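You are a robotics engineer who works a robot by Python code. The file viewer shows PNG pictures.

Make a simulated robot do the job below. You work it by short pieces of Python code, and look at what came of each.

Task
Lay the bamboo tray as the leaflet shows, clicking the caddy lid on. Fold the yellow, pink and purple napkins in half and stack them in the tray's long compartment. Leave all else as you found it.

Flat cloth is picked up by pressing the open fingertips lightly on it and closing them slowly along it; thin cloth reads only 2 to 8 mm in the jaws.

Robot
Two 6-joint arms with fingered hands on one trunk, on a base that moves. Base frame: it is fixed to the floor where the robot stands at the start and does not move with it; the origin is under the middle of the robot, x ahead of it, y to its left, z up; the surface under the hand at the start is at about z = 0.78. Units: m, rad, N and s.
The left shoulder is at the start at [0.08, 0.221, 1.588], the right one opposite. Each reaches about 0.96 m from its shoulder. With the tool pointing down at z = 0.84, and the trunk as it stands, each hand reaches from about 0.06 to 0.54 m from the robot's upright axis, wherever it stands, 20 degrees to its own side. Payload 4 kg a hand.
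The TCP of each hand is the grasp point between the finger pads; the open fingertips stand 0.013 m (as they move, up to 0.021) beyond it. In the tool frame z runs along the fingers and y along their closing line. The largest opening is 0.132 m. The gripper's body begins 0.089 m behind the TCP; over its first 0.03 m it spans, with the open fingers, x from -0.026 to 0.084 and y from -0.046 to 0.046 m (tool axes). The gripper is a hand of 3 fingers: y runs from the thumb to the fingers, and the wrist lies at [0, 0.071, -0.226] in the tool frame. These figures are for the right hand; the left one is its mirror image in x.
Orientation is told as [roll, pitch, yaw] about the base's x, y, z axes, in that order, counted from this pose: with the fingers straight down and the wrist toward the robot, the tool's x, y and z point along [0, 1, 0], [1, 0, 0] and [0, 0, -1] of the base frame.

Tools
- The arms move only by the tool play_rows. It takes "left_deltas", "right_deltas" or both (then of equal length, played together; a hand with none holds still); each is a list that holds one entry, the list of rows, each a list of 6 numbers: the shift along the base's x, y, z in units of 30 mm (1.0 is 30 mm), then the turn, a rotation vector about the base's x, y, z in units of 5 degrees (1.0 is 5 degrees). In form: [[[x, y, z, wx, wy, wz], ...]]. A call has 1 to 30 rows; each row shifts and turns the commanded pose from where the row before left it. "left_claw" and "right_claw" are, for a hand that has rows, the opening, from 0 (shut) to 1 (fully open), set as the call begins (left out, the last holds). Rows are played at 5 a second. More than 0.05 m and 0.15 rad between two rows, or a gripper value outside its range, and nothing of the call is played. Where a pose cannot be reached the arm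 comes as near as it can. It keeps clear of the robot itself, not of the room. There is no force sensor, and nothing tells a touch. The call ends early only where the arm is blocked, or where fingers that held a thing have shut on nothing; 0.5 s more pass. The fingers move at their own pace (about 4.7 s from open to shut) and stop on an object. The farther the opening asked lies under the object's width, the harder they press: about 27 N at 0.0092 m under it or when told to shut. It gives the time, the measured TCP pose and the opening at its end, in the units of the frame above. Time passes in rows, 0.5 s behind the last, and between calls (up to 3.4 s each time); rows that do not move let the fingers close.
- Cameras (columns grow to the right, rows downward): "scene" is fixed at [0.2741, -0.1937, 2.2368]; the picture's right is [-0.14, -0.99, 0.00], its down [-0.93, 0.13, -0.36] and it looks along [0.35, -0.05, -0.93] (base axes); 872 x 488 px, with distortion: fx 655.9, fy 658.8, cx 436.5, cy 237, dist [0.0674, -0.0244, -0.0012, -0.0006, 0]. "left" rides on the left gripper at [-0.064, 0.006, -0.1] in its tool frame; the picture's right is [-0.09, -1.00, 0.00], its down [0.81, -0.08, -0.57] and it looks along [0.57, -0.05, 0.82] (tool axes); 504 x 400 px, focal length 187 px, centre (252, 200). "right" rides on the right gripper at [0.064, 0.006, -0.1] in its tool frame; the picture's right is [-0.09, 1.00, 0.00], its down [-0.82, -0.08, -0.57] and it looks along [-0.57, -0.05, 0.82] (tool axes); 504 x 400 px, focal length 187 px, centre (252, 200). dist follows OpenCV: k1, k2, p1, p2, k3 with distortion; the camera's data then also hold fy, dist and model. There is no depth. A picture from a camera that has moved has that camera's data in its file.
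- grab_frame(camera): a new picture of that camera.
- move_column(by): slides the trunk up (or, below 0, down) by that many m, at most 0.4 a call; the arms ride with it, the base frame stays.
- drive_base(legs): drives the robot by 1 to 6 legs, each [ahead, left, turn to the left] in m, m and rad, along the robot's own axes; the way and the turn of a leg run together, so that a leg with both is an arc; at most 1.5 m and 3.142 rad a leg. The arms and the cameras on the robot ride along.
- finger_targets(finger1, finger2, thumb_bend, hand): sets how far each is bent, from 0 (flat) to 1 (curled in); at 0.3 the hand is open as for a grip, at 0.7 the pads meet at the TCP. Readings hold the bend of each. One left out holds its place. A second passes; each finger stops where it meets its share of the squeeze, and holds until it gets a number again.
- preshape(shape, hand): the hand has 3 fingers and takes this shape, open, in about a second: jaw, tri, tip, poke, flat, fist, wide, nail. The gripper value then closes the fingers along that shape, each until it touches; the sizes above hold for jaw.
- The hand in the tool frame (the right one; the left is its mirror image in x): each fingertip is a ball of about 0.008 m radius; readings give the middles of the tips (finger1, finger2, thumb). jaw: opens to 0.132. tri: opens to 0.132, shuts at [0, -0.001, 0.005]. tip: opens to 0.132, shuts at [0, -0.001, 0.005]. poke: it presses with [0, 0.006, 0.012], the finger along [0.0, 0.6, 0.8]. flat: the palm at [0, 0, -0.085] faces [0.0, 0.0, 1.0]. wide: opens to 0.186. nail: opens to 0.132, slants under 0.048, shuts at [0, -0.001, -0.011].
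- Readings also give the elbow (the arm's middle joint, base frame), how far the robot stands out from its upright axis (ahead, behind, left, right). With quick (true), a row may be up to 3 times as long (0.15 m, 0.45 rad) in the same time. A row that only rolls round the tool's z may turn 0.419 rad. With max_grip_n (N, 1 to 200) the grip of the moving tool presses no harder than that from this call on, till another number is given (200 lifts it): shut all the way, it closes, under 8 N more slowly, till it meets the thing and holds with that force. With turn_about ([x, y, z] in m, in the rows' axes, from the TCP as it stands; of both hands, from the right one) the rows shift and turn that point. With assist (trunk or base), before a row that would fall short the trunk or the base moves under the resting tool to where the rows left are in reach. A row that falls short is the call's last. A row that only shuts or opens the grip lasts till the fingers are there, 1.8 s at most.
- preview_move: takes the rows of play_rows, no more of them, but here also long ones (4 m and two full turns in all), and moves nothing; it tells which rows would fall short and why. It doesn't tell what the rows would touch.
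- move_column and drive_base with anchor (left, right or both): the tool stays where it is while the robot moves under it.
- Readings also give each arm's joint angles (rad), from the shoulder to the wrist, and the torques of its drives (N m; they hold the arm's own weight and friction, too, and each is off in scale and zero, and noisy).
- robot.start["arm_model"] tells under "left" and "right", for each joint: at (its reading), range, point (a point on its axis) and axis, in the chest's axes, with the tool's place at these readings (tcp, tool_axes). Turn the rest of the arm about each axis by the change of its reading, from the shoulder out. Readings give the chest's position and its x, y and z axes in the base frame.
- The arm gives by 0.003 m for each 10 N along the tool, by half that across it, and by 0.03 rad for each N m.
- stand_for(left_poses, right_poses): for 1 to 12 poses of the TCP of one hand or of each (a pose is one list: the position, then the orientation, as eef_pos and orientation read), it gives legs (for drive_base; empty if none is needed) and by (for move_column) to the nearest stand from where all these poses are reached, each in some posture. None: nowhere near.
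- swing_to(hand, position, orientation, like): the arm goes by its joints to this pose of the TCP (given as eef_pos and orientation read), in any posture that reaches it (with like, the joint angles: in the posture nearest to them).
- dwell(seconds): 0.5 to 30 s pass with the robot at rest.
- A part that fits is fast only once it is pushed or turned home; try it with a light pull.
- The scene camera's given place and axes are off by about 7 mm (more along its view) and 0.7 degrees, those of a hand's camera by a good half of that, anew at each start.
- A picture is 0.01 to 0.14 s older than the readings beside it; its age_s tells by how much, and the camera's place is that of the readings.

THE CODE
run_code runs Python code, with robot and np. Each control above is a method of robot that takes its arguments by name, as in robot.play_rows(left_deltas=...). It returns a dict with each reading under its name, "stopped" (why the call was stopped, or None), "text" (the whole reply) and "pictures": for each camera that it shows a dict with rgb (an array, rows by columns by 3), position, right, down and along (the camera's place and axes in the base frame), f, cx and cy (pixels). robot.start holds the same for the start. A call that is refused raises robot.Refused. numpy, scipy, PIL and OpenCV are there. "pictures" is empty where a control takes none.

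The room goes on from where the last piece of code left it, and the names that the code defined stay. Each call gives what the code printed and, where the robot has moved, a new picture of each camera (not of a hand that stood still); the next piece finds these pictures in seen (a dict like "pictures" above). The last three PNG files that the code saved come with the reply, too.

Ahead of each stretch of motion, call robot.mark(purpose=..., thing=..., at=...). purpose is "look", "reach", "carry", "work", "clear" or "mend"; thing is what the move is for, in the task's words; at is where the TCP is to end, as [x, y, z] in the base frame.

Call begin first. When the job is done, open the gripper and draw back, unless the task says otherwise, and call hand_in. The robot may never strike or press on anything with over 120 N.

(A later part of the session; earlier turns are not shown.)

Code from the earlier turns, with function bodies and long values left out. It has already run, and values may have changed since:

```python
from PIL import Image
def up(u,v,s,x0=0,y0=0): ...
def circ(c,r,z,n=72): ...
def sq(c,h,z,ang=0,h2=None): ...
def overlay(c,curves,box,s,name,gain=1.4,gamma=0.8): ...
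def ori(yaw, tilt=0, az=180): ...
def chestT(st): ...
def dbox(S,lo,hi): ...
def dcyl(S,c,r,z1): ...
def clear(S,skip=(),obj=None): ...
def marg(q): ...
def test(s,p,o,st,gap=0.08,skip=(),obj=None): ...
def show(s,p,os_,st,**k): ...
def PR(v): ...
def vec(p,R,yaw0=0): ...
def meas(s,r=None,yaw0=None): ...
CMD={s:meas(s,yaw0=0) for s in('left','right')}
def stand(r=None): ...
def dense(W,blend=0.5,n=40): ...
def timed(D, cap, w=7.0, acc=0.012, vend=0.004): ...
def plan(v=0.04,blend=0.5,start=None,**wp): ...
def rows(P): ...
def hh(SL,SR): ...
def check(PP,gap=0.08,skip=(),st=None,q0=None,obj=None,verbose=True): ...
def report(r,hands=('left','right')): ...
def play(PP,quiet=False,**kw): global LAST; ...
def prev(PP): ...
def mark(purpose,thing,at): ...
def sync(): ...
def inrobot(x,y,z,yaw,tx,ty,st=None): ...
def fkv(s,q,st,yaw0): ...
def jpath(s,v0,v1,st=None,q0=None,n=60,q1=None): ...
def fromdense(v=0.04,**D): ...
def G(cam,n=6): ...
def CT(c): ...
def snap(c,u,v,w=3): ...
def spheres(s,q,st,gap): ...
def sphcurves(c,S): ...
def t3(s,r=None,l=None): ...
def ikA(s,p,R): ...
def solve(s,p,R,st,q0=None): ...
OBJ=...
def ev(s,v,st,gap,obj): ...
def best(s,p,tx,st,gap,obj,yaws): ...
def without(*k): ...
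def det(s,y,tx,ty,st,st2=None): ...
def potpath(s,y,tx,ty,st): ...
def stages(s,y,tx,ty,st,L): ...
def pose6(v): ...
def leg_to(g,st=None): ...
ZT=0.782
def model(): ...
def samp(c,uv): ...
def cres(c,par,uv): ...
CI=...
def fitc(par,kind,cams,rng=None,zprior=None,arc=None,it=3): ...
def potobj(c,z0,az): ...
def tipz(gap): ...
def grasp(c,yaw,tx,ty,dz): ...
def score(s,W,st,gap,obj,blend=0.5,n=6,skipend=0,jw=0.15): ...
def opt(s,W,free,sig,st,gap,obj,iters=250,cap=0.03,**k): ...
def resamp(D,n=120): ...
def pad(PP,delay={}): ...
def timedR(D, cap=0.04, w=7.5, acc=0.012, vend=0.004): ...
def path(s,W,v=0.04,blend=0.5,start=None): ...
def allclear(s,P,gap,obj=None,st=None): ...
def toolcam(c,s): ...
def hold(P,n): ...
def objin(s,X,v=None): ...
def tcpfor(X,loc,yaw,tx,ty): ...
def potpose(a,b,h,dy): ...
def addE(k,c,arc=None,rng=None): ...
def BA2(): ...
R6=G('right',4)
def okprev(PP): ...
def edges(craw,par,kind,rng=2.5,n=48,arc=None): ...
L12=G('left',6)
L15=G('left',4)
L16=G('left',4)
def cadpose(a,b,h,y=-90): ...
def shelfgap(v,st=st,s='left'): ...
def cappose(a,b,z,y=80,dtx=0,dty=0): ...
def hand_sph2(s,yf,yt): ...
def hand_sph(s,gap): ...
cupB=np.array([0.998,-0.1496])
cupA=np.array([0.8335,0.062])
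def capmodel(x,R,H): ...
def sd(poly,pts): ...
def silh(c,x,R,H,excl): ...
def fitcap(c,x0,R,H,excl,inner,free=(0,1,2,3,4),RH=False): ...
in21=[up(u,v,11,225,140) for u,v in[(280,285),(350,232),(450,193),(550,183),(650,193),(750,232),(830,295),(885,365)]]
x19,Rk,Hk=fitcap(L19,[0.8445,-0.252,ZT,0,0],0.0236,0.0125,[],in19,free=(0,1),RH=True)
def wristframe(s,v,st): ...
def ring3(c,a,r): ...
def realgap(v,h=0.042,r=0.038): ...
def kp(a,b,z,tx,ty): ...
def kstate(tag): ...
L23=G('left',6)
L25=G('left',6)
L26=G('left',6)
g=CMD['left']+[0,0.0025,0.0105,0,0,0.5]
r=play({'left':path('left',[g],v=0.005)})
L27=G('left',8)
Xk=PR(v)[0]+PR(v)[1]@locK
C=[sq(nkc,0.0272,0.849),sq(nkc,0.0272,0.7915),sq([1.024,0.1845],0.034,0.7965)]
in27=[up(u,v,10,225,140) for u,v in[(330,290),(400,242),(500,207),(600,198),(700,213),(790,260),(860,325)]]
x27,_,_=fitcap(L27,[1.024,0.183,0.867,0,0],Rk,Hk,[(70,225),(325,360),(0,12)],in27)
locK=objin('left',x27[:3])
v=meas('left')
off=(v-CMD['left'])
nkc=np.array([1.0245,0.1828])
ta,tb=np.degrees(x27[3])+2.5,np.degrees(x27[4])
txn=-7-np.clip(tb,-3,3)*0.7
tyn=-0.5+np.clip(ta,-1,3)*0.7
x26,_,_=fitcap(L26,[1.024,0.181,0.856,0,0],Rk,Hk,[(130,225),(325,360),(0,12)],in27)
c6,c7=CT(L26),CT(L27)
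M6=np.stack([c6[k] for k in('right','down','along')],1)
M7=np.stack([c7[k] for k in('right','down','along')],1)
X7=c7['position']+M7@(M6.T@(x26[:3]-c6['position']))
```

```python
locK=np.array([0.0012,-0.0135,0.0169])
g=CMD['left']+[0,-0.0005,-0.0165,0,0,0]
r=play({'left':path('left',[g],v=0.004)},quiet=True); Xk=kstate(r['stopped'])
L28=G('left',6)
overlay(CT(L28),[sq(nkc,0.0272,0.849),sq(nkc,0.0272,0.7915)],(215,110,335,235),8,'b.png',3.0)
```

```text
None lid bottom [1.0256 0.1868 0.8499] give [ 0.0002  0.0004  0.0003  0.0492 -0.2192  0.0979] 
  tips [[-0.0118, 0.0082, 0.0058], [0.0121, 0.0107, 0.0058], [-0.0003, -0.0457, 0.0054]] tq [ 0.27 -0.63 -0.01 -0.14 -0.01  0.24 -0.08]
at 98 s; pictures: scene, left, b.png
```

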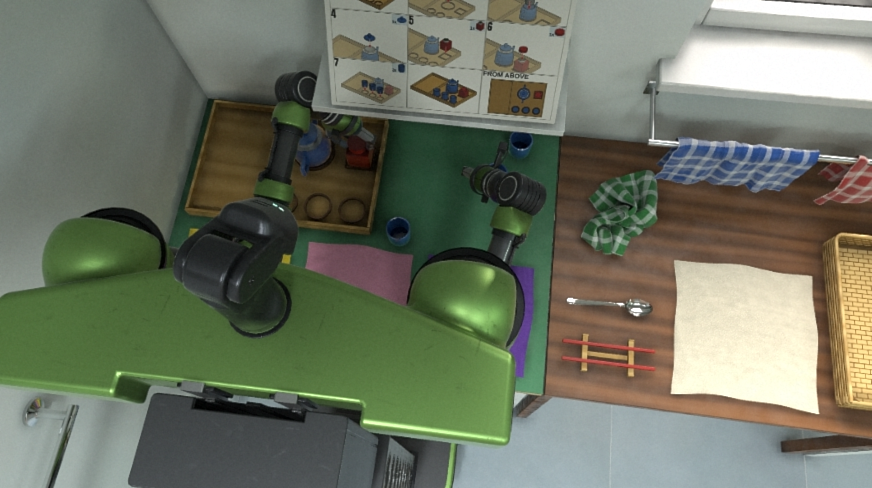

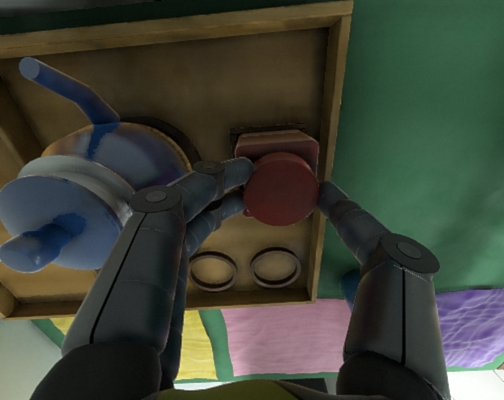

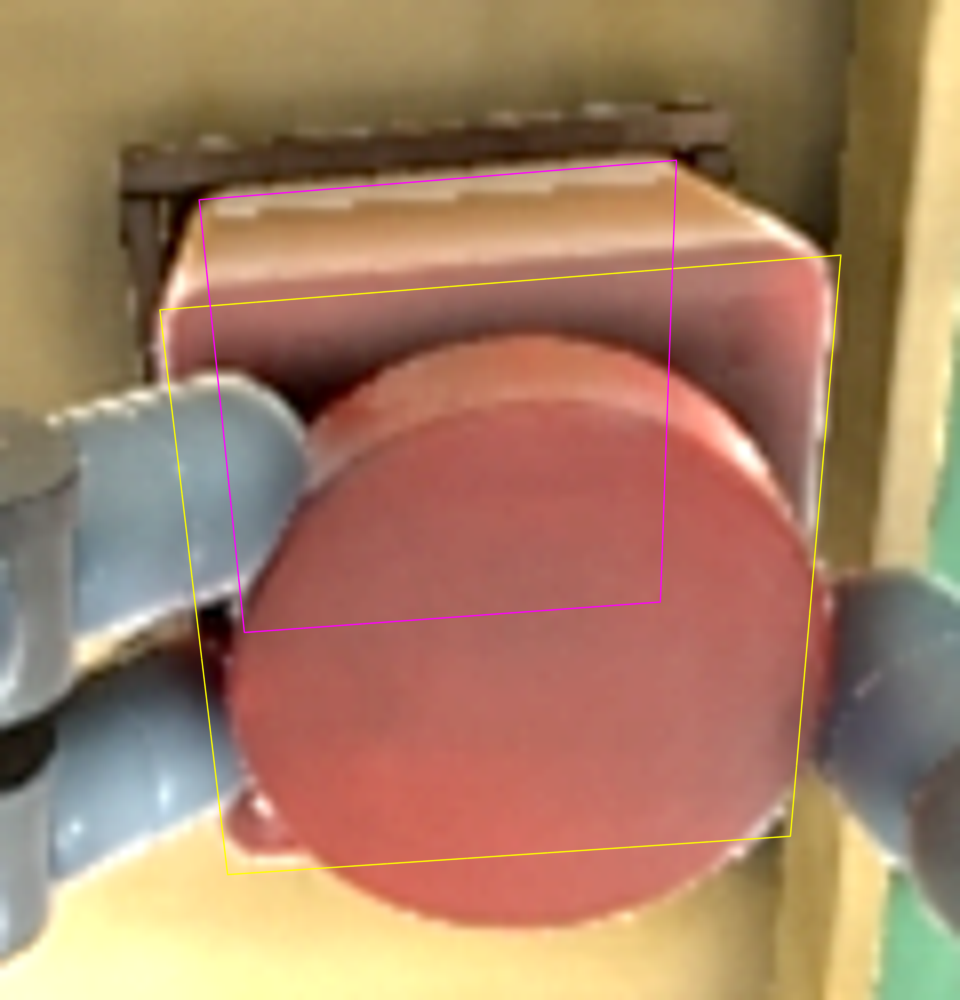

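```python
nkc=np.array([1.0250,0.183])
def pp(z): return tcpfor([*nkc,z],np.array([0,0.006,0.013]),80,-1,5)-off
g0=CMD['left'].copy(); w1=g0+[0,0,0.021,0,2,2]; top=pp(0.876)
PL=path('left',[w1,top],v=0.01,blend=0.25); print(min(realgap(v+off,0.036,0.036) for v in PL)); allclear('left',PL,(0.018,0.053))
mark('work','caddy lid',pp(0.864))
r=robot.finger_targets(finger1=0.64,finger2=0.64,thumb_bend=0.43,hand='left'); LAST=r; print(r['left_fingertips'])
r=play({'left':path('left',[w1],v=0.01)},quiet=True)
L29=G('left',6)
r=play({'left':hold(path('left',[top],v=0.004),10)},left_claw=0.0); print(r['left_fingertips'])
L30=G('left',4)
C=[sq(nkc,0.0272,0.849),circ(nkc,Rk,0.867),circ(nkc,Rk,0.852)]
overlay(CT(L29),C,(215,110,335,235),8,'a.png',3.0)
overlay(CT(L30),C,(195,110,315,235),8,'b.png',3.0)
```

```text
0.010734290551886232
left rows 6 jmarg 0.21 {'shelf': -0.0, 'caddy': 0.004, 'neck': 0.008, 'brL': 0.019, 'lid': 0.02, 'strainer': 0.023, 'collar': 0.025, 'pot3': 0.026, 'pot2': 0.027, 'pot': 0.031, 'knob': 0.033, 'back': 0.035, 'tray': 0.046}
[[-0.0122, 0.018, 0.0056], [0.0114, 0.0178, 0.0052], [-0.0004, -0.0532, 0.0035]]
left T [ 1.024   0.1791  0.8889 80.1257 -1.2003  4.8705] d [-0.0005 -0.     -0.0024  0.1257 -0.2003 -0.1295] gap 0.0 q [-0.11  0.42  1.43  0.81 -1.79  1.72]
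t 103.7 stopped None stand [ 0.43   0.109 -0.025  1.375]
[[-0.0118, 0.003, 0.0047], [0.0128, 0.0029, 0.0047], [0.0002, -0.0066, 0.0033]]
at 104 s; pictures: scene, left, a.png, b.png
```

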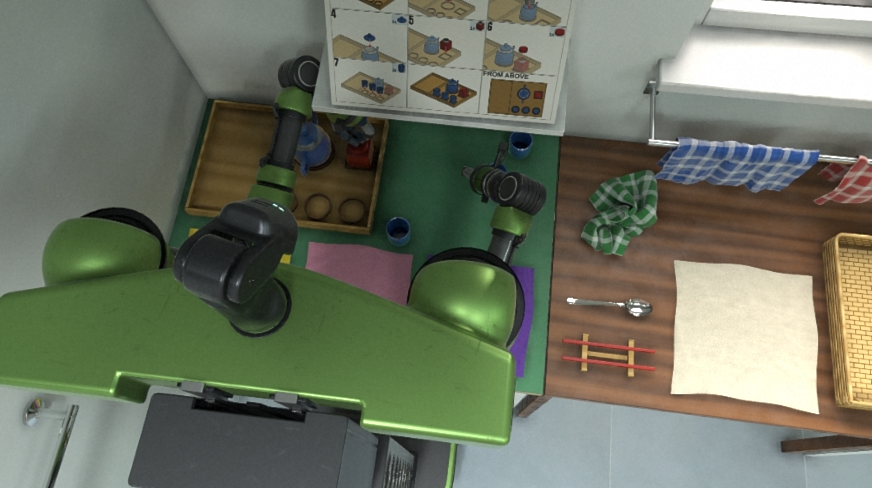

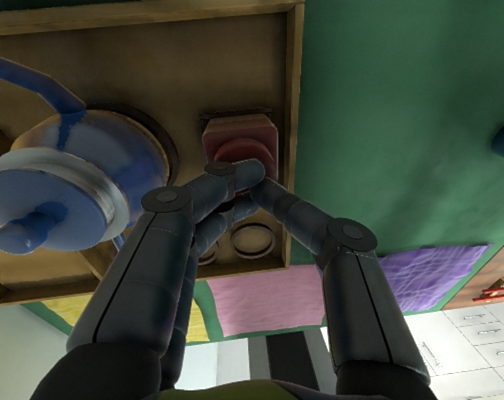

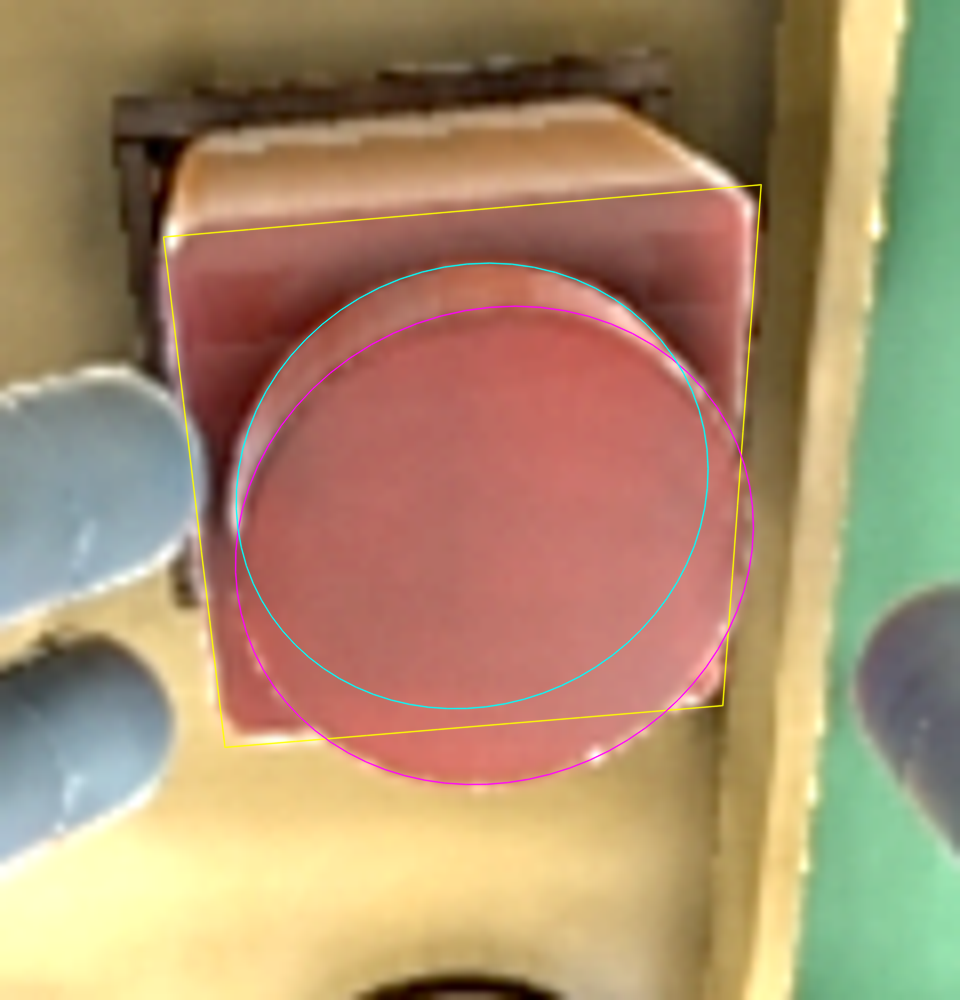

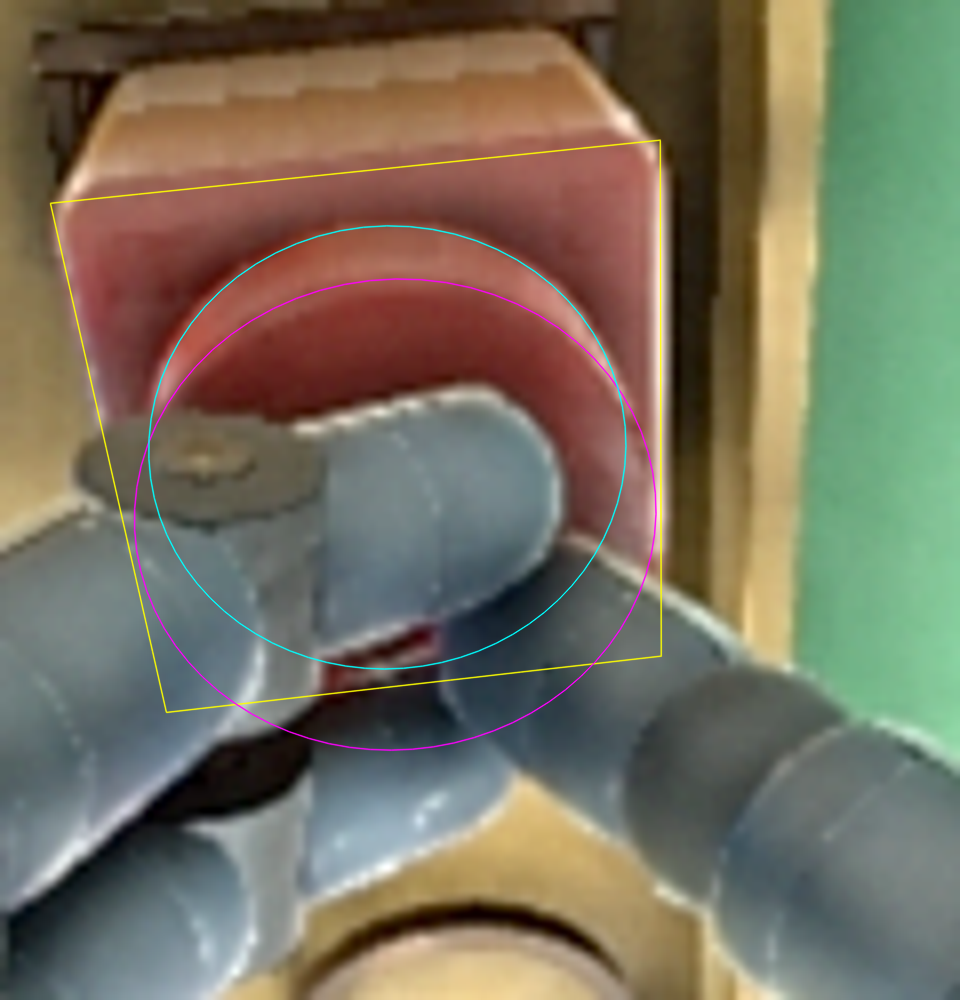

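```python
off=(meas('left')-CMD['left']); off[3:]=0; tq0=np.array(LAST['left_joint torques'])
lt=np.array([0,0.002,0.0128])
def pp(z): return tcpfor([*nkc,z],lt,80,-1,4)-off
def pstate():
    v=meas('left'); print('tip',(PR(v)[0]+PR(v)[1]@lt).round(4),'give',(v-CMD['left']-off)[:3].round(4),LAST['left_fingertips'],(np.array(LAST['left_joint torques'])-tq0)[[1,3]],LAST['stopped'])
r=play({'left':path('left',[pp(0.871),pp(0.8635)],v=0.004,blend=0.3)},quiet=True); pstate(); L31=G('left',4)
r=play({'left':hold(path('left',[pp(0.8455)],v=0.003),1)},quiet=True); pstate(); L32=G('left',4)
C=[sq(nkc,0.0272,0.849),circ(nkc,Rk,0.867),circ(nkc,Rk,0.852)]
overlay(CT(L31),C,(195,110,315,235),7,'a.png',3.0)
overlay(CT(L32),C,(195,110,315,235),7,'b.png',3.0)
```

```text
tip [1.0257 0.1831 0.8679] give [0.0007 0.0002 0.0044] [[-0.0126, 0.0017, 0.0043], [0.0117, 0.0017, 0.0042], [-0.0001, -0.0048, 0.0028]] [-3.37 -4.19] None
tip [1.0261 0.1847 0.864 ] give [0.0011 0.0017 0.0185] [[-0.0118, -0.0009, 0.0025], [0.0119, -0.0014, 0.0026], [-0.0001, -0.0004, 0.0004]] [-17.38 -17.08] None
at 107 s; pictures: scene, left, a.png, b.png
```

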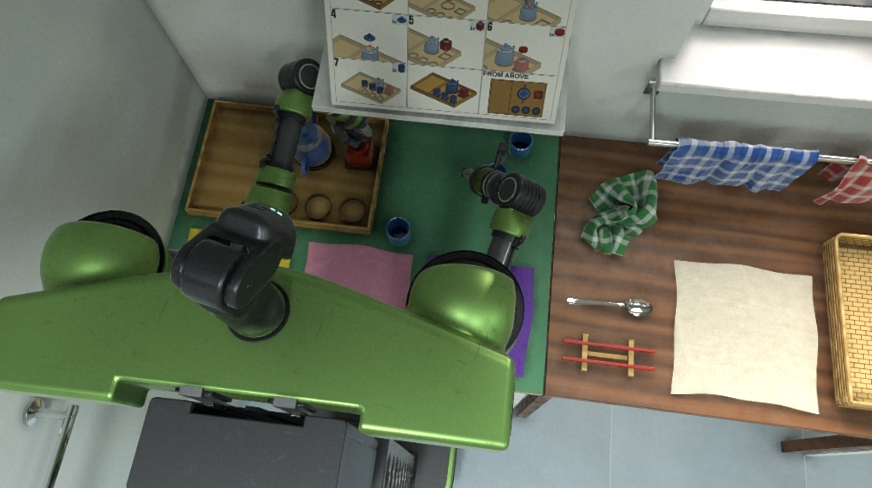

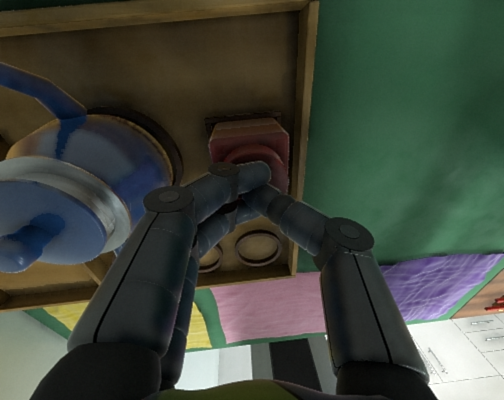

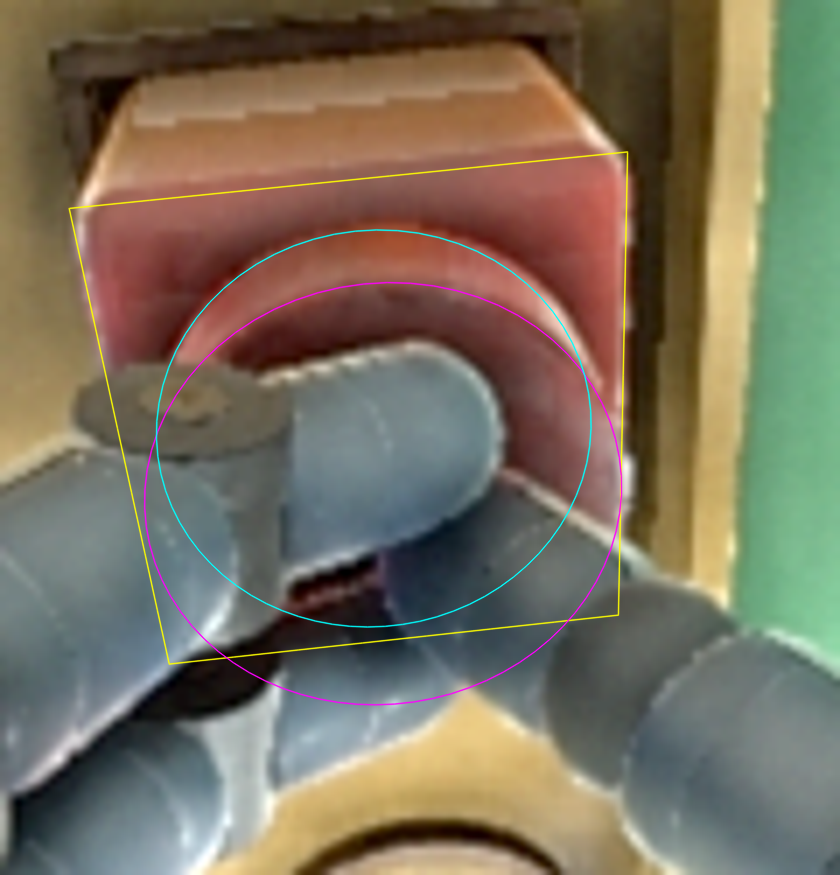

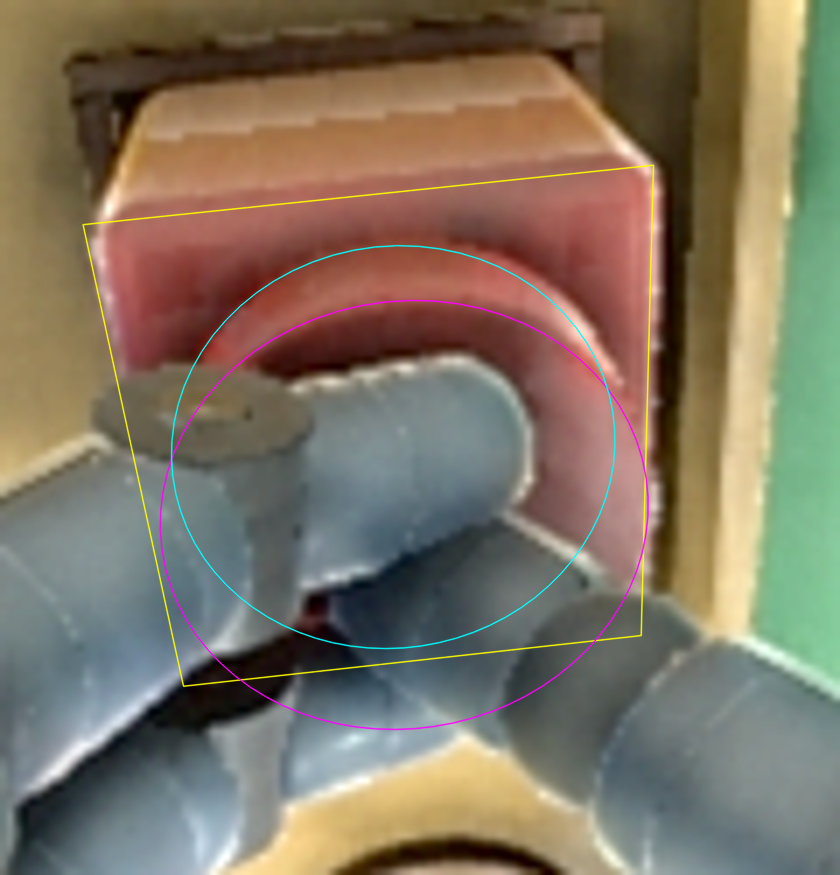

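```python
r=play({'left':path('left',[pp(0.8755)],v=0.012)},quiet=True); pstate(); L33=G('left',4)
gT=tcpfor([1.0256,0.1826,0.8615],np.array([0,0.001,0.0045]),80,-2,1)-off
hT=gT+[0,0,0.0205,0,0,2.5]
PL=np.vstack([hold(np.linspace(CMD['left'],hT,4),6),path('left',[gT],v=0.007,start=hT)[1:]]); print(min(realgap(v+off,0.036,0.036) for v in PL),len(PL))
r=play({'left':PL},left_claw=0.43,max_grip_n=15); L34=G('left',6)
C=[sq(nkc,0.0272,0.849),circ(nkc,Rk,0.867),circ(nkc,Rk,0.852)]
overlay(CT(L33),C,(195,110,315,235),7,'a.png',3.0)
overlay(CT(L34),C,(195,110,315,235),7,'b.png',3.0)
```

```text
tip [1.0248 0.1824 0.8759] give [-0.0002 -0.0006  0.0004] [[-0.0121, -0.0019, 0.0027], [0.0118, -0.0007, 0.0032], [-0.0001, -0.0004, 0.0004]] [-0.52 -0.08] None
0.01022069345819962 14
left T [ 1.0252  0.181   0.8662 79.9267 -2.005   1.3754] d [-0.0006 -0.0008 -0.0022 -0.0733 -0.005   0.3754] gap 0.0576 q [-0.14  0.41  1.4   0.74 -1.75  1.68]
t 110.9 stopped None stand [ 0.43   0.109 -0.025  1.375]
at 111 s; pictures: scene, left, a.png, b.png
```

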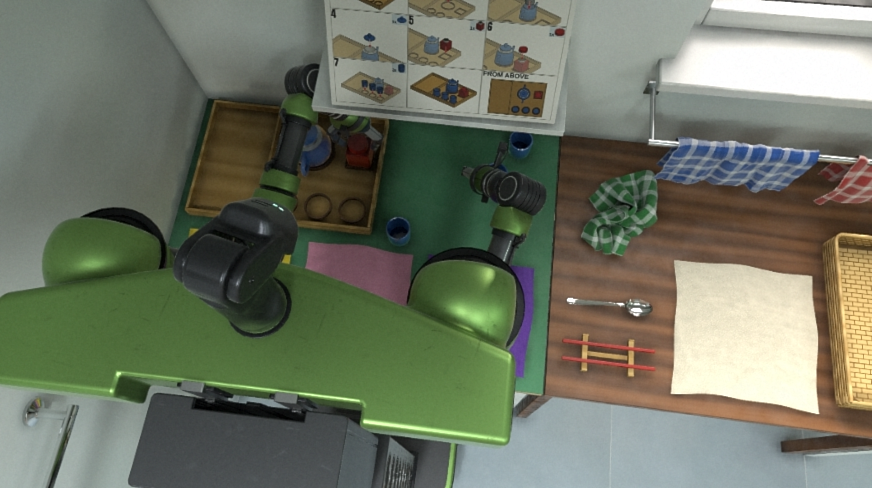

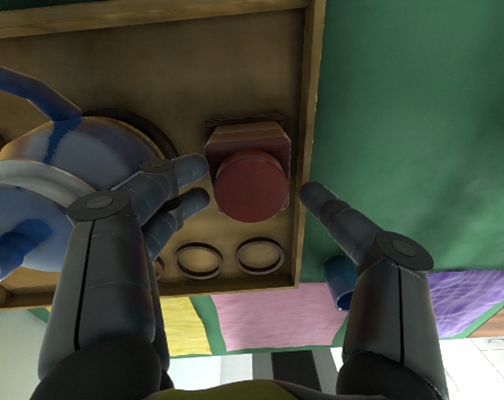

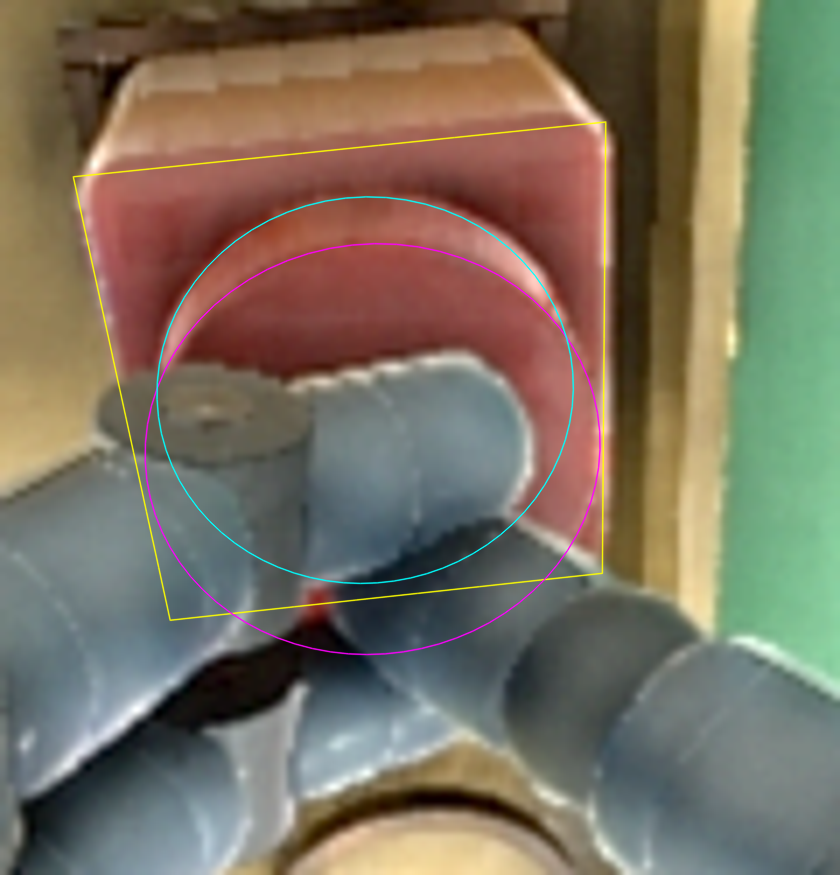

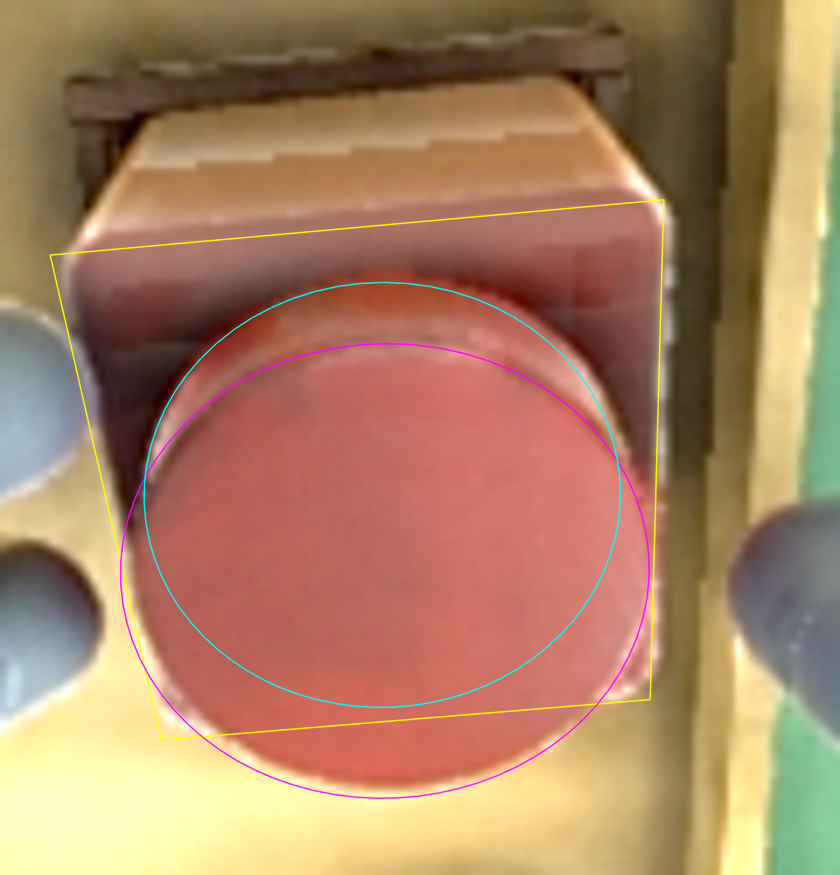

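```python
r=play({'left':hold(CMD['left'][None],3)},left_claw=0.0,quiet=True); print(r['left_fingertips'],r['left_finger_gap']); La=G('left',6); va=meas('left'); gT=CMD['left'].copy()
r=play({'left':path('left',[gT+[0,0,0.006,0,0,0]],v=0.003)}); Lb=G('left',6); print(meas('left')-va,r['left_fingertips'])
f=lambda c:np.array(Image.fromarray(np.clip(255*(c['rgb'][105:235,195:315]/255.*3)**0.8,0,255).astype(np.uint8)).resize((720,780),Image.BICUBIC))
A,B=f(La),f(Lb); Image.fromarray(np.hstack([A,B])).save('a.png')
Image.fromarray(np.clip(128+3*(B.astype(int)-A),0,255).astype(np.uint8)).save('b.png')
```

```text
[[-0.0122, 0.0274, 0.004], [0.012, 0.0289, 0.0046], [0.0005, -0.0251, 0.004]] 0.0384
left T [ 1.0252  0.1814  0.8714 79.8079 -1.8905  1.2034] d [-0.0006 -0.0003 -0.003  -0.1921  0.1095  0.2034] gap 0.0384 q [-0.14  0.41  1.41  0.74 -1.76  1.69]
t 113.8 stopped None stand [ 0.43   0.109 -0.025  1.375]
[ 0.     -0.0001  0.0057 -0.1178  0.1145 -0.1146] [[-0.0122, 0.0274, 0.004], [0.012, 0.0289, 0.0046], [0.0005, -0.0251, 0.004]]
at 114 s; pictures: scene, left, a.png, b.png
```

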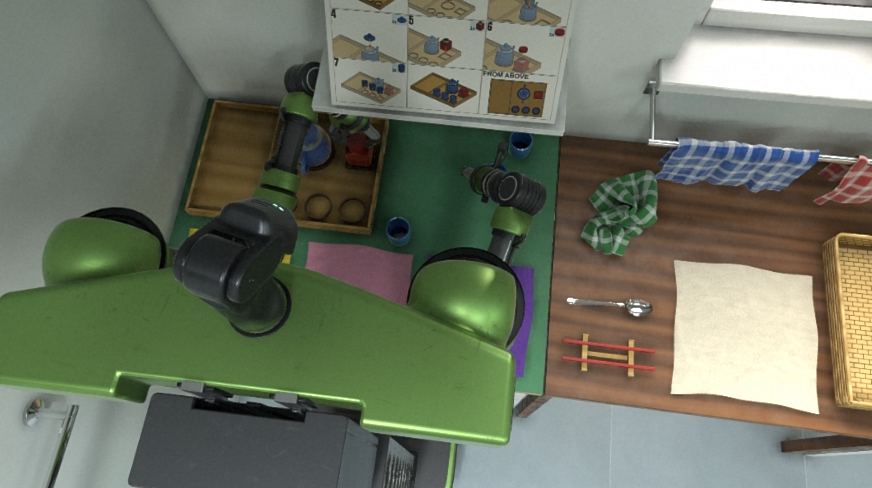

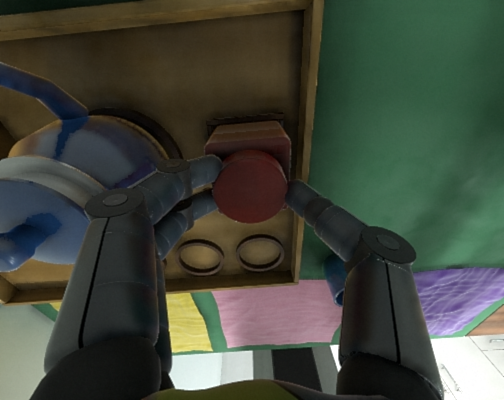

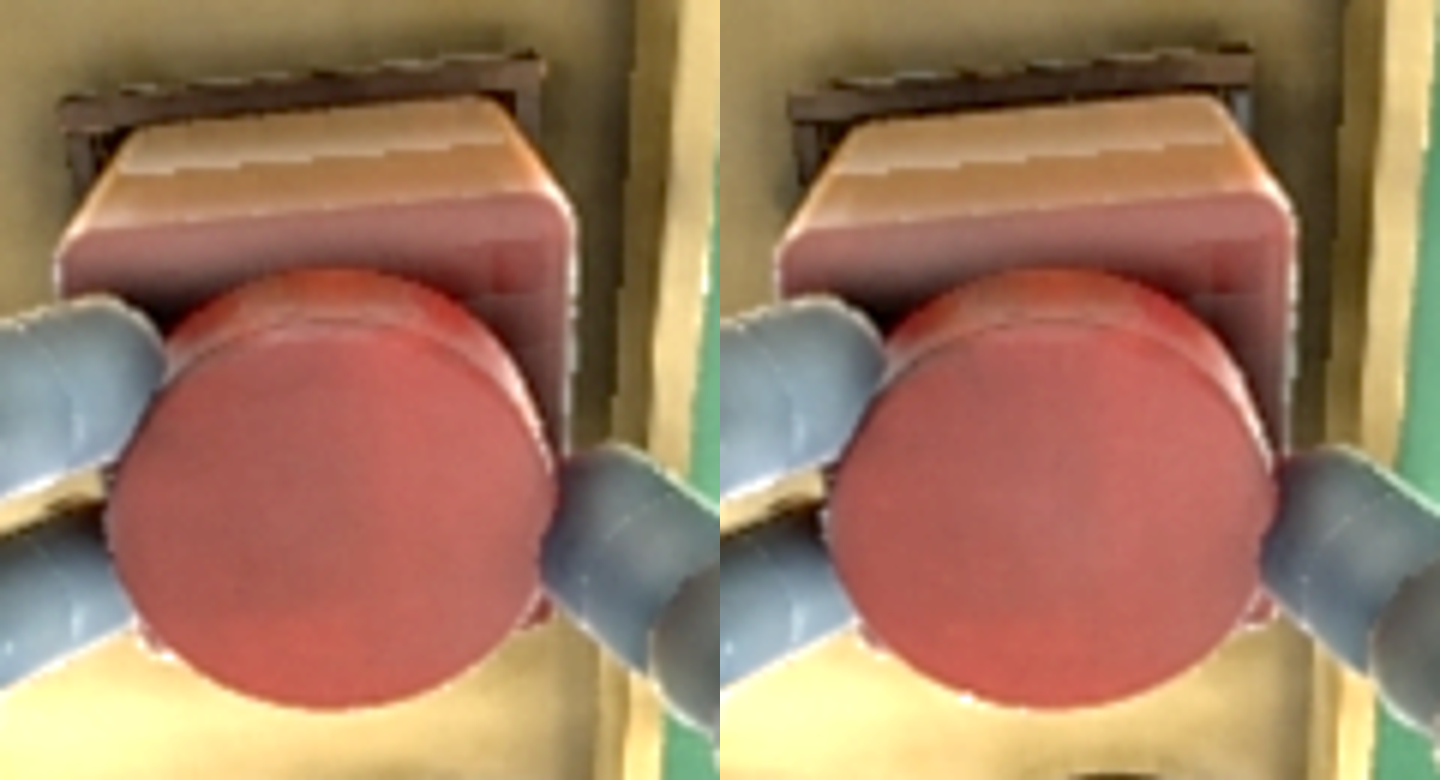

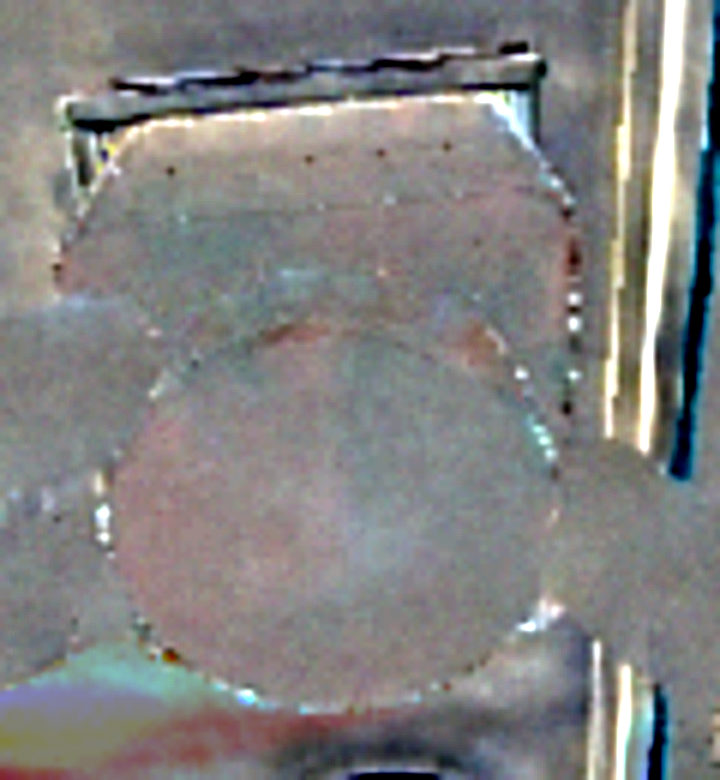

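```python
r=play({'left':path('left',[gT+[-0.0005,0.0015,-0.0005,0,0,0]],v=0.003)})
OBJ['neck']=([1.0248,0.184],0.0236,0.867)
g0=CMD['left'].copy(); g1=g0+[0,0,0.001,0,0,0]
oA=(118,-20,0); gA=grasp([*cupA,0.821],*oA,0.0045); hA=grasp([*cupA,0.821],*oA,0.055)
PL=path('left',[g1+[-0.03,0.002,0.012,0,-2,4],[0.90,0.18,0.895,100,-15,3],hA+[0.01,0.02,0.02,0,0,0],hA],v=[0.012,0.035,0.035,0.02],start=g1); PL=np.vstack([g0,g1,g1,PL])
print(min(realgap(v+off,0.036,0.036) for v in PL)); allclear('left',PL[2:],0.07)
gB=grasp([*cupB,0.821],-100,30,0,0.0045)
cb,e=fitc(CI['cupB'],'up',[G('right',3)],rng=3,zprior=(0.836,1e-5)); print(cb,e); cupB=cb[:2]
gB=grasp([*cupB,0.821],-100,30,0,0.0045)+[-0.001,0.0005,0,0,0,0]
PRt=path('right',[gB],v=0.011); allclear('right',PRt,0.074)
PP=pad({'left':PL,'right':PRt},{'right':5}); q,w,h=check(PP,gap=0.074,obj={})
```

```text
left T [ 1.0253  0.1828  0.8658 79.9243 -1.8904  1.318 ] d [-0.     -0.0005 -0.0021 -0.0757  0.1096  0.318 ] gap 0.0388 q [-0.13  0.41  1.4   0.74 -1.75  1.68]
t 114.6 stopped None stand [ 0.431  0.109 -0.025  1.375]
0.016286914931938252
left rows 15 jmarg 0.19 {'shelf': 0.004, 'neck': 0.009, 'caddy': 0.009, 'strainer': 0.02, 'pot3': 0.023, 'brL': 0.023, 'pot2': 0.024, 'lid': 0.024, 'pot': 0.026, 'collar': 0.028, 'cupA': 0.028, 'back': 0.037, 'knob': 0.041, 'tray': 0.047}
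[ 0.9978 -0.15    0.836   0.0248] [(48, 0.24)]
right rows 6 jmarg 0.54 {'cupB': 0.009, 'top': 0.025}
left rows 17 err 0.0001 marg 0.19 dq 0.20 clear 0.004 ('shelf', 1) q [-0.88 -0.12  2.06 -0.14 -1.18  2.81]
right rows 17 err 0.0002 marg 0.54 dq 0.04 clear 0.066 ('shelf', 6) q [ 0.24 -0.02  1.76  0.75 -1.35  1.29]
hand-hand 0.117
at 115 s; pictures: scene, left
```

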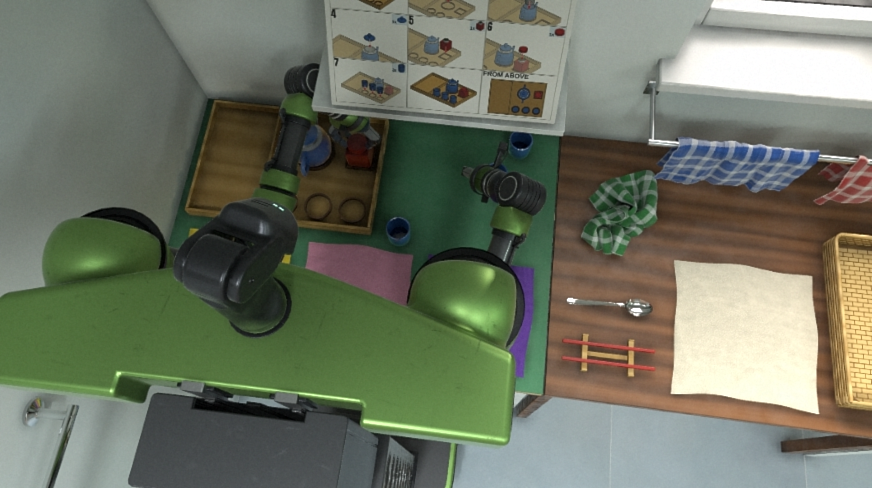

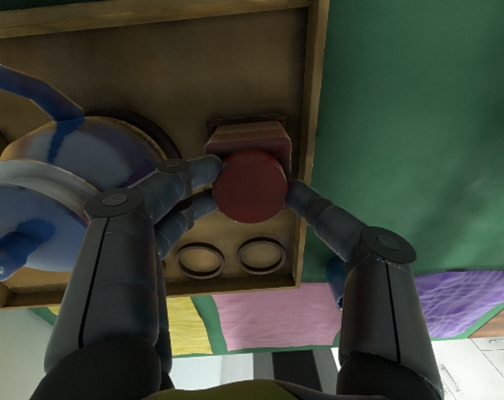

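```python
oA=(110,-20,0); gA=grasp([*cupA,0.821],*oA,0.0045)+[0.0004,0.0006,0.002,0,0,0]; hA=grasp([*cupA,0.821],*oA,0.055)
PL=path('left',[g1+[-0.03,0.002,0.012,0,-2,4],[0.90,0.17,0.895,98,-15,3],hA+[0.002,0.003,0.012,0,0,0],gA],v=[0.012,0.035,0.035,0.013],start=g1,blend=[0.5,0.5,0.35]); PL=np.vstack([g0,g1,g1,PL]); allclear('left',PL[4:],0.074)
PP=pad({'left':PL,'right':PRt},{'right':len(PL)-len(PRt)}); q,w,h=check(PP,gap=0.074,obj={})
if max(x['err'] for x in w.values())<0.001 and okprev(PP):
    mark('reach','cup',gA); r=play(PP,left_claw=0.56)
    La=G('left',3); Ra=G('right',3)
    pa,e=fitc(CI['cupA'],'up',[La],rng=4,zprior=(0.836,1e-5)); pb,e2=fitc(cb,'up',[Ra],rng=4,zprior=(0.836,1e-5)); print(pa,e,pb,e2)
    if np.hypot(*(pa[:2]-cupA))<0.004 and np.hypot(*(pb[:2]-cupB))<0.004:
        r=play({s:hold(CMD[s][None],4) for s in CMD},left_claw=0.0,right_claw=0.0,max_grip_n=12)
```

```text
left rows 15 jmarg 0.24 {'shelf': 0.005, 'cupA': 0.007, 'neck': 0.011, 'caddy': 0.012, 'tray': 0.019, 'strainer': 0.02, 'lid': 0.023, 'pot2': 0.023, 'pot3': 0.023, 'pot': 0.026, 'collar': 0.026, 'top': 0.028, 'brL': 0.034, 'knob': 0.041, 'back': 0.046}
left rows 19 err 0.0001 marg 0.24 dq 0.16 clear 0.004 ('shelf', 1) q [-0.79 -0.15  1.95  0.04 -1.04  2.57]
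right rows 19 err 0.0002 marg 0.54 dq 0.04 clear 0.066 ('shelf', 14) q [ 0.24 -0.02  1.76  0.75 -1.35  1.29]
hand-hand 0.120
left T [  0.8312   0.0615   0.8247 109.8411 -19.8816   0.1754] d [-0.0013 -0.0005 -0.0025 -0.1589  0.1184  0.1754] gap 0.0732 q [-0.79 -0.16  1.95  0.04 -1.02  2.57]
right T [  0.995   -0.1503   0.8243 -99.8231  30.0229   0.18  ] d [ 0.0004 -0.0013 -0.0006  0.1769  0.0229  0.18  ] gap 0.0744 q [ 0.24 -0.02  1.76  0.76 -1.35  1.28]
t 119.0 stopped None stand [ 0.43   0.109 -0.025  1.375]
[0.8343 0.0609 0.836  0.025 ] [(48, 0.16)] [ 0.9979 -0.1499  0.836   0.0248] [(48, 0.11)]
left T [  0.8312   0.0614   0.8248 109.8411 -19.8816   0.1754] d [-0.0012 -0.0006 -0.0024 -0.1589  0.1184  0.1754] gap 0.0472 q [-0.79 -0.16  1.95  0.04 -1.02  2.57]
right T [  0.9951  -0.1505   0.8243 -99.8231  30.0229   0.18  ] d [ 0.0004 -0.0014 -0.0006  0.1769  0.0229  0.18  ] gap 0.048 q [ 0.24 -0.02  1.76  0.76 -1.35  1.28]
t 121.1 stopped None stand [ 0.43   0.109 -0.025  1.375]
at 121 s; pictures: scene, right, left
```

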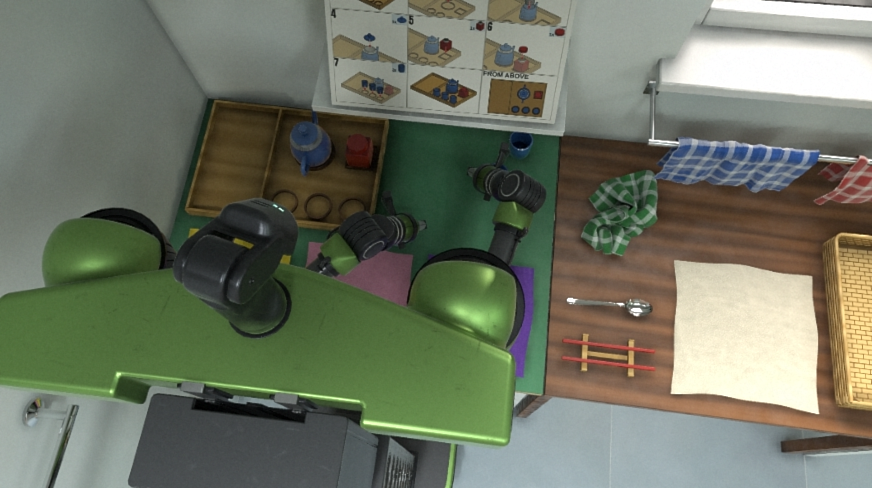

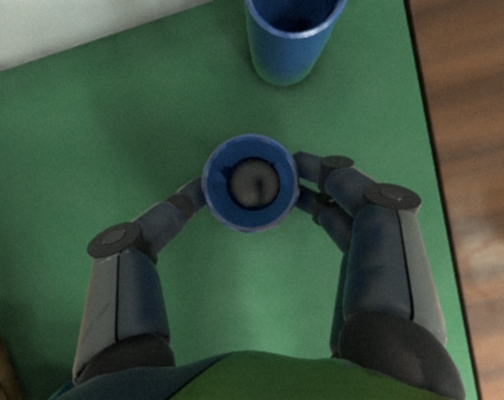

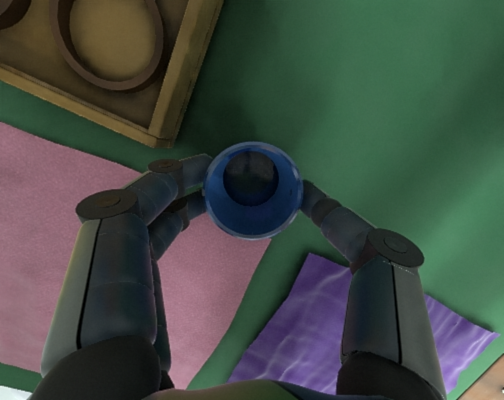

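```python
La=G('left',3); Ra=G('right',3)
pa,e=fitc(pa,'up',[La],rng=4,zprior=(0.836,1e-5)); pb,e2=fitc(pb,'up',[Ra],rng=4,zprior=(0.836,1e-5)); print(pa,e,pb,e2)
locA=objin('left',[*pa[:2],ZT]); locB=objin('right',[*pb[:2],ZT])
for k in('r1','r2','r3'): print(k,CI[k],fitc(CI[k],'band',[L16,L12 if False else L15,R6,L34],rng=6,zprior=(0.794,0.001)))
RG={'r1':np.array([0.8815,0.3488]),'r2':np.array([0.882,0.2663]),'r3':np.array([0.8826,0.1838])}
OBJ.pop('cupA');OBJ.pop('cupB')
offL=meas('left')-CMD['left']; offL[3:]=0; offR=meas('right')-CMD['right']; offR[3:]=0
def apose(a,b,z,y): return tcpfor([a,b,z],locA,y,-20,0)-offL
def bpose(a,b,z,y): return tcpfor([a,b,z],locB,y,30,0)-offR
PL=path('left',[apose(0.835,0.063,0.828,110),apose(0.875,0.22,0.83,116),apose(*RG['r1'],0.83,122),apose(*RG['r1'],0.806,122),apose(*RG['r1'],0.7905,122)],v=[0.018,0.04,0.035,0.012,0.005],blend=[0.35,0.5,0.35,0.5]); allclear('left',PL,0.048)
PRt=path('right',[bpose(0.995,-0.145,0.825,-98),bpose(0.91,0.06,0.83,-75)],v=[0.018,0.03],blend=0.4); allclear('right',PRt,0.048)
PP=pad({'left':PL,'right':PRt},{'right':5}); q,w,h=check(PP,gap=0.05,obj={})
print(np.array([PR(v)[0]+PR(v)[1]@locA for v in PL+offL]).round(3)[:8])
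```

```text
[0.8335 0.0625 0.836  0.025 ] [(47, 0.21)] [ 0.9975 -0.152   0.836   0.0249] [(48, 0.11)]
r1 [0.8811 0.3491 0.793  0.0308] (array([0.8819, 0.3491, 0.791 , 0.0311]), [(37, 0.15), (17, 0.24), (8, 0.55)])
r2 [0.8823 0.2665 0.7919 0.0303] (array([0.8827, 0.2657, 0.7916, 0.0304]), [(22, 0.15), (28, 0.21), (14, 0.74), (35, 0.63)])
r3 [0.8826 0.1837 0.7916 0.0298] (array([0.8801, 0.1814, 0.7897, 0.0306]), [(9, 0.14), (11, 0.19), (19, 1.2), (26, 0.26)])
left rows 18 jmarg 0.36 {'tray': 0.017, 'top': 0.028, 'handle2': 0.035, 'handle': 0.05}
right rows 12 jmarg 0.53 {'top': 0.025}
left rows 18 err 0.0002 marg 0.36 dq 0.12 clear 0.082 ('table', 0) q [ 0.14 -0.29  2.09  0.53 -1.25  1.84]
right rows 18 err 0.0001 marg 0.53 dq 0.07 clear 0.055 ('shelf', 8) q [-0.24 -0.15  2.04  0.72 -1.42  1.42]
hand-hand 0.126
[[0.834 0.063 0.782]
 [0.834 0.063 0.791]
 [0.834 0.063 0.808]
 [0.837 0.071 0.822]
 [0.842 0.089 0.827]
 [0.849 0.118 0.829]
 [0.858 0.155 0.829]
 [0.866 0.192 0.83 ]]
at 121 s; pictures: none, as the robot has not moved
```

```python
if okprev(PP):
    mark('carry','cup',PL[-1]); r=play(PP)
    v=meas('left'); print(PR(v)[0]+PR(v)[1]@locA)
    Lb=G('left',4); print(fitc([*RG['r1'],0.8455,0.025],'up',[Lb],rng=4,zprior=(0.8455,1e-5)))
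    Rb=G('right',4); print([fitc(CI[k],'band',[Rb],rng=7,zprior=(0.794,1e-4)) for k in('r3',)])
```

```text
left T [  0.8792   0.3471   0.8358 122.015  -20.3973   0.    ] d [-0.0015 -0.0007  0.0001  0.015  -0.3973  0.    ] gap 0.0472 q [ 0.14 -0.3   2.1   0.53 -1.24  1.84]
right T [  0.907    0.0606   0.8729 -74.9721  30.0228   0.24  ] d [ 0.0003 -0.0013  0.      0.0279  0.0228  0.24  ] gap 0.048 q [-0.24 -0.15  2.04  0.72 -1.43  1.42]
t 125.8 stopped None stand [ 0.429  0.109 -0.025  1.375]
[0.8815 0.3489 0.793 ]
(array([0.8807, 0.3475, 0.8455, 0.0253]), [(48, 0.4)])
[(array([0.8834, 0.1825, 0.794 , 0.0289]), [(25, 0.25)])]
at 126 s; pictures: scene, right, left
```

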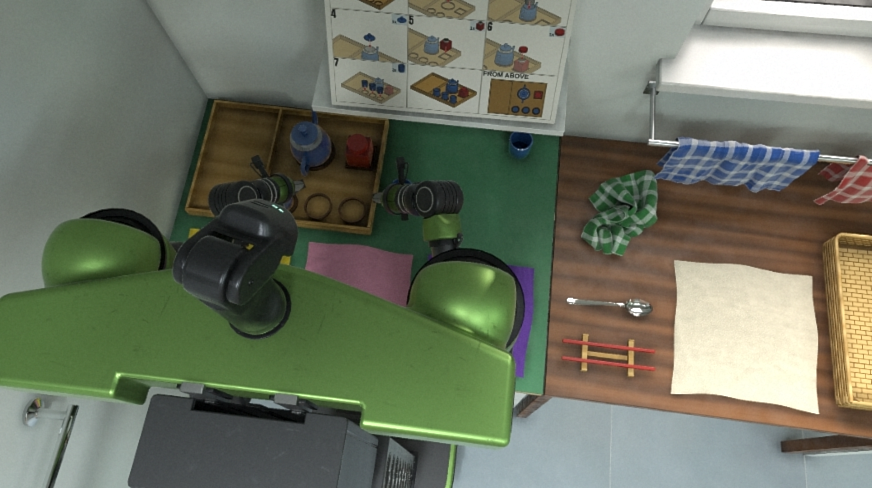

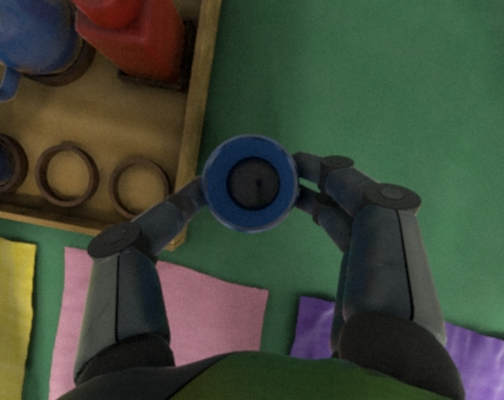

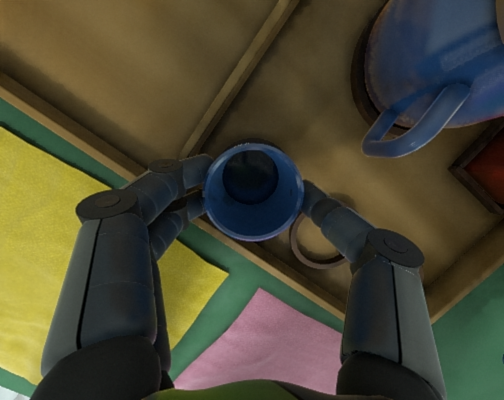

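```python
C=[circ(RG['r1'],0.0285,0.798),circ(RG['r1'],0.0325,0.798),circ(RG['r1'],0.023,0.7915),circ(RG['r2'],0.0285,0.798),circ(RG['r2'],0.0325,0.798),circ(RG['r2'],0.0285,0.7915)]
overlay(CT(Rb),C,(0,125,110,220),10,'a.png',2.4)
overlay(CT(Lb),C,(190,115,370,280),6,'b.png',2.4)
```

```text
at 126 s; pictures: a.png, b.png
```

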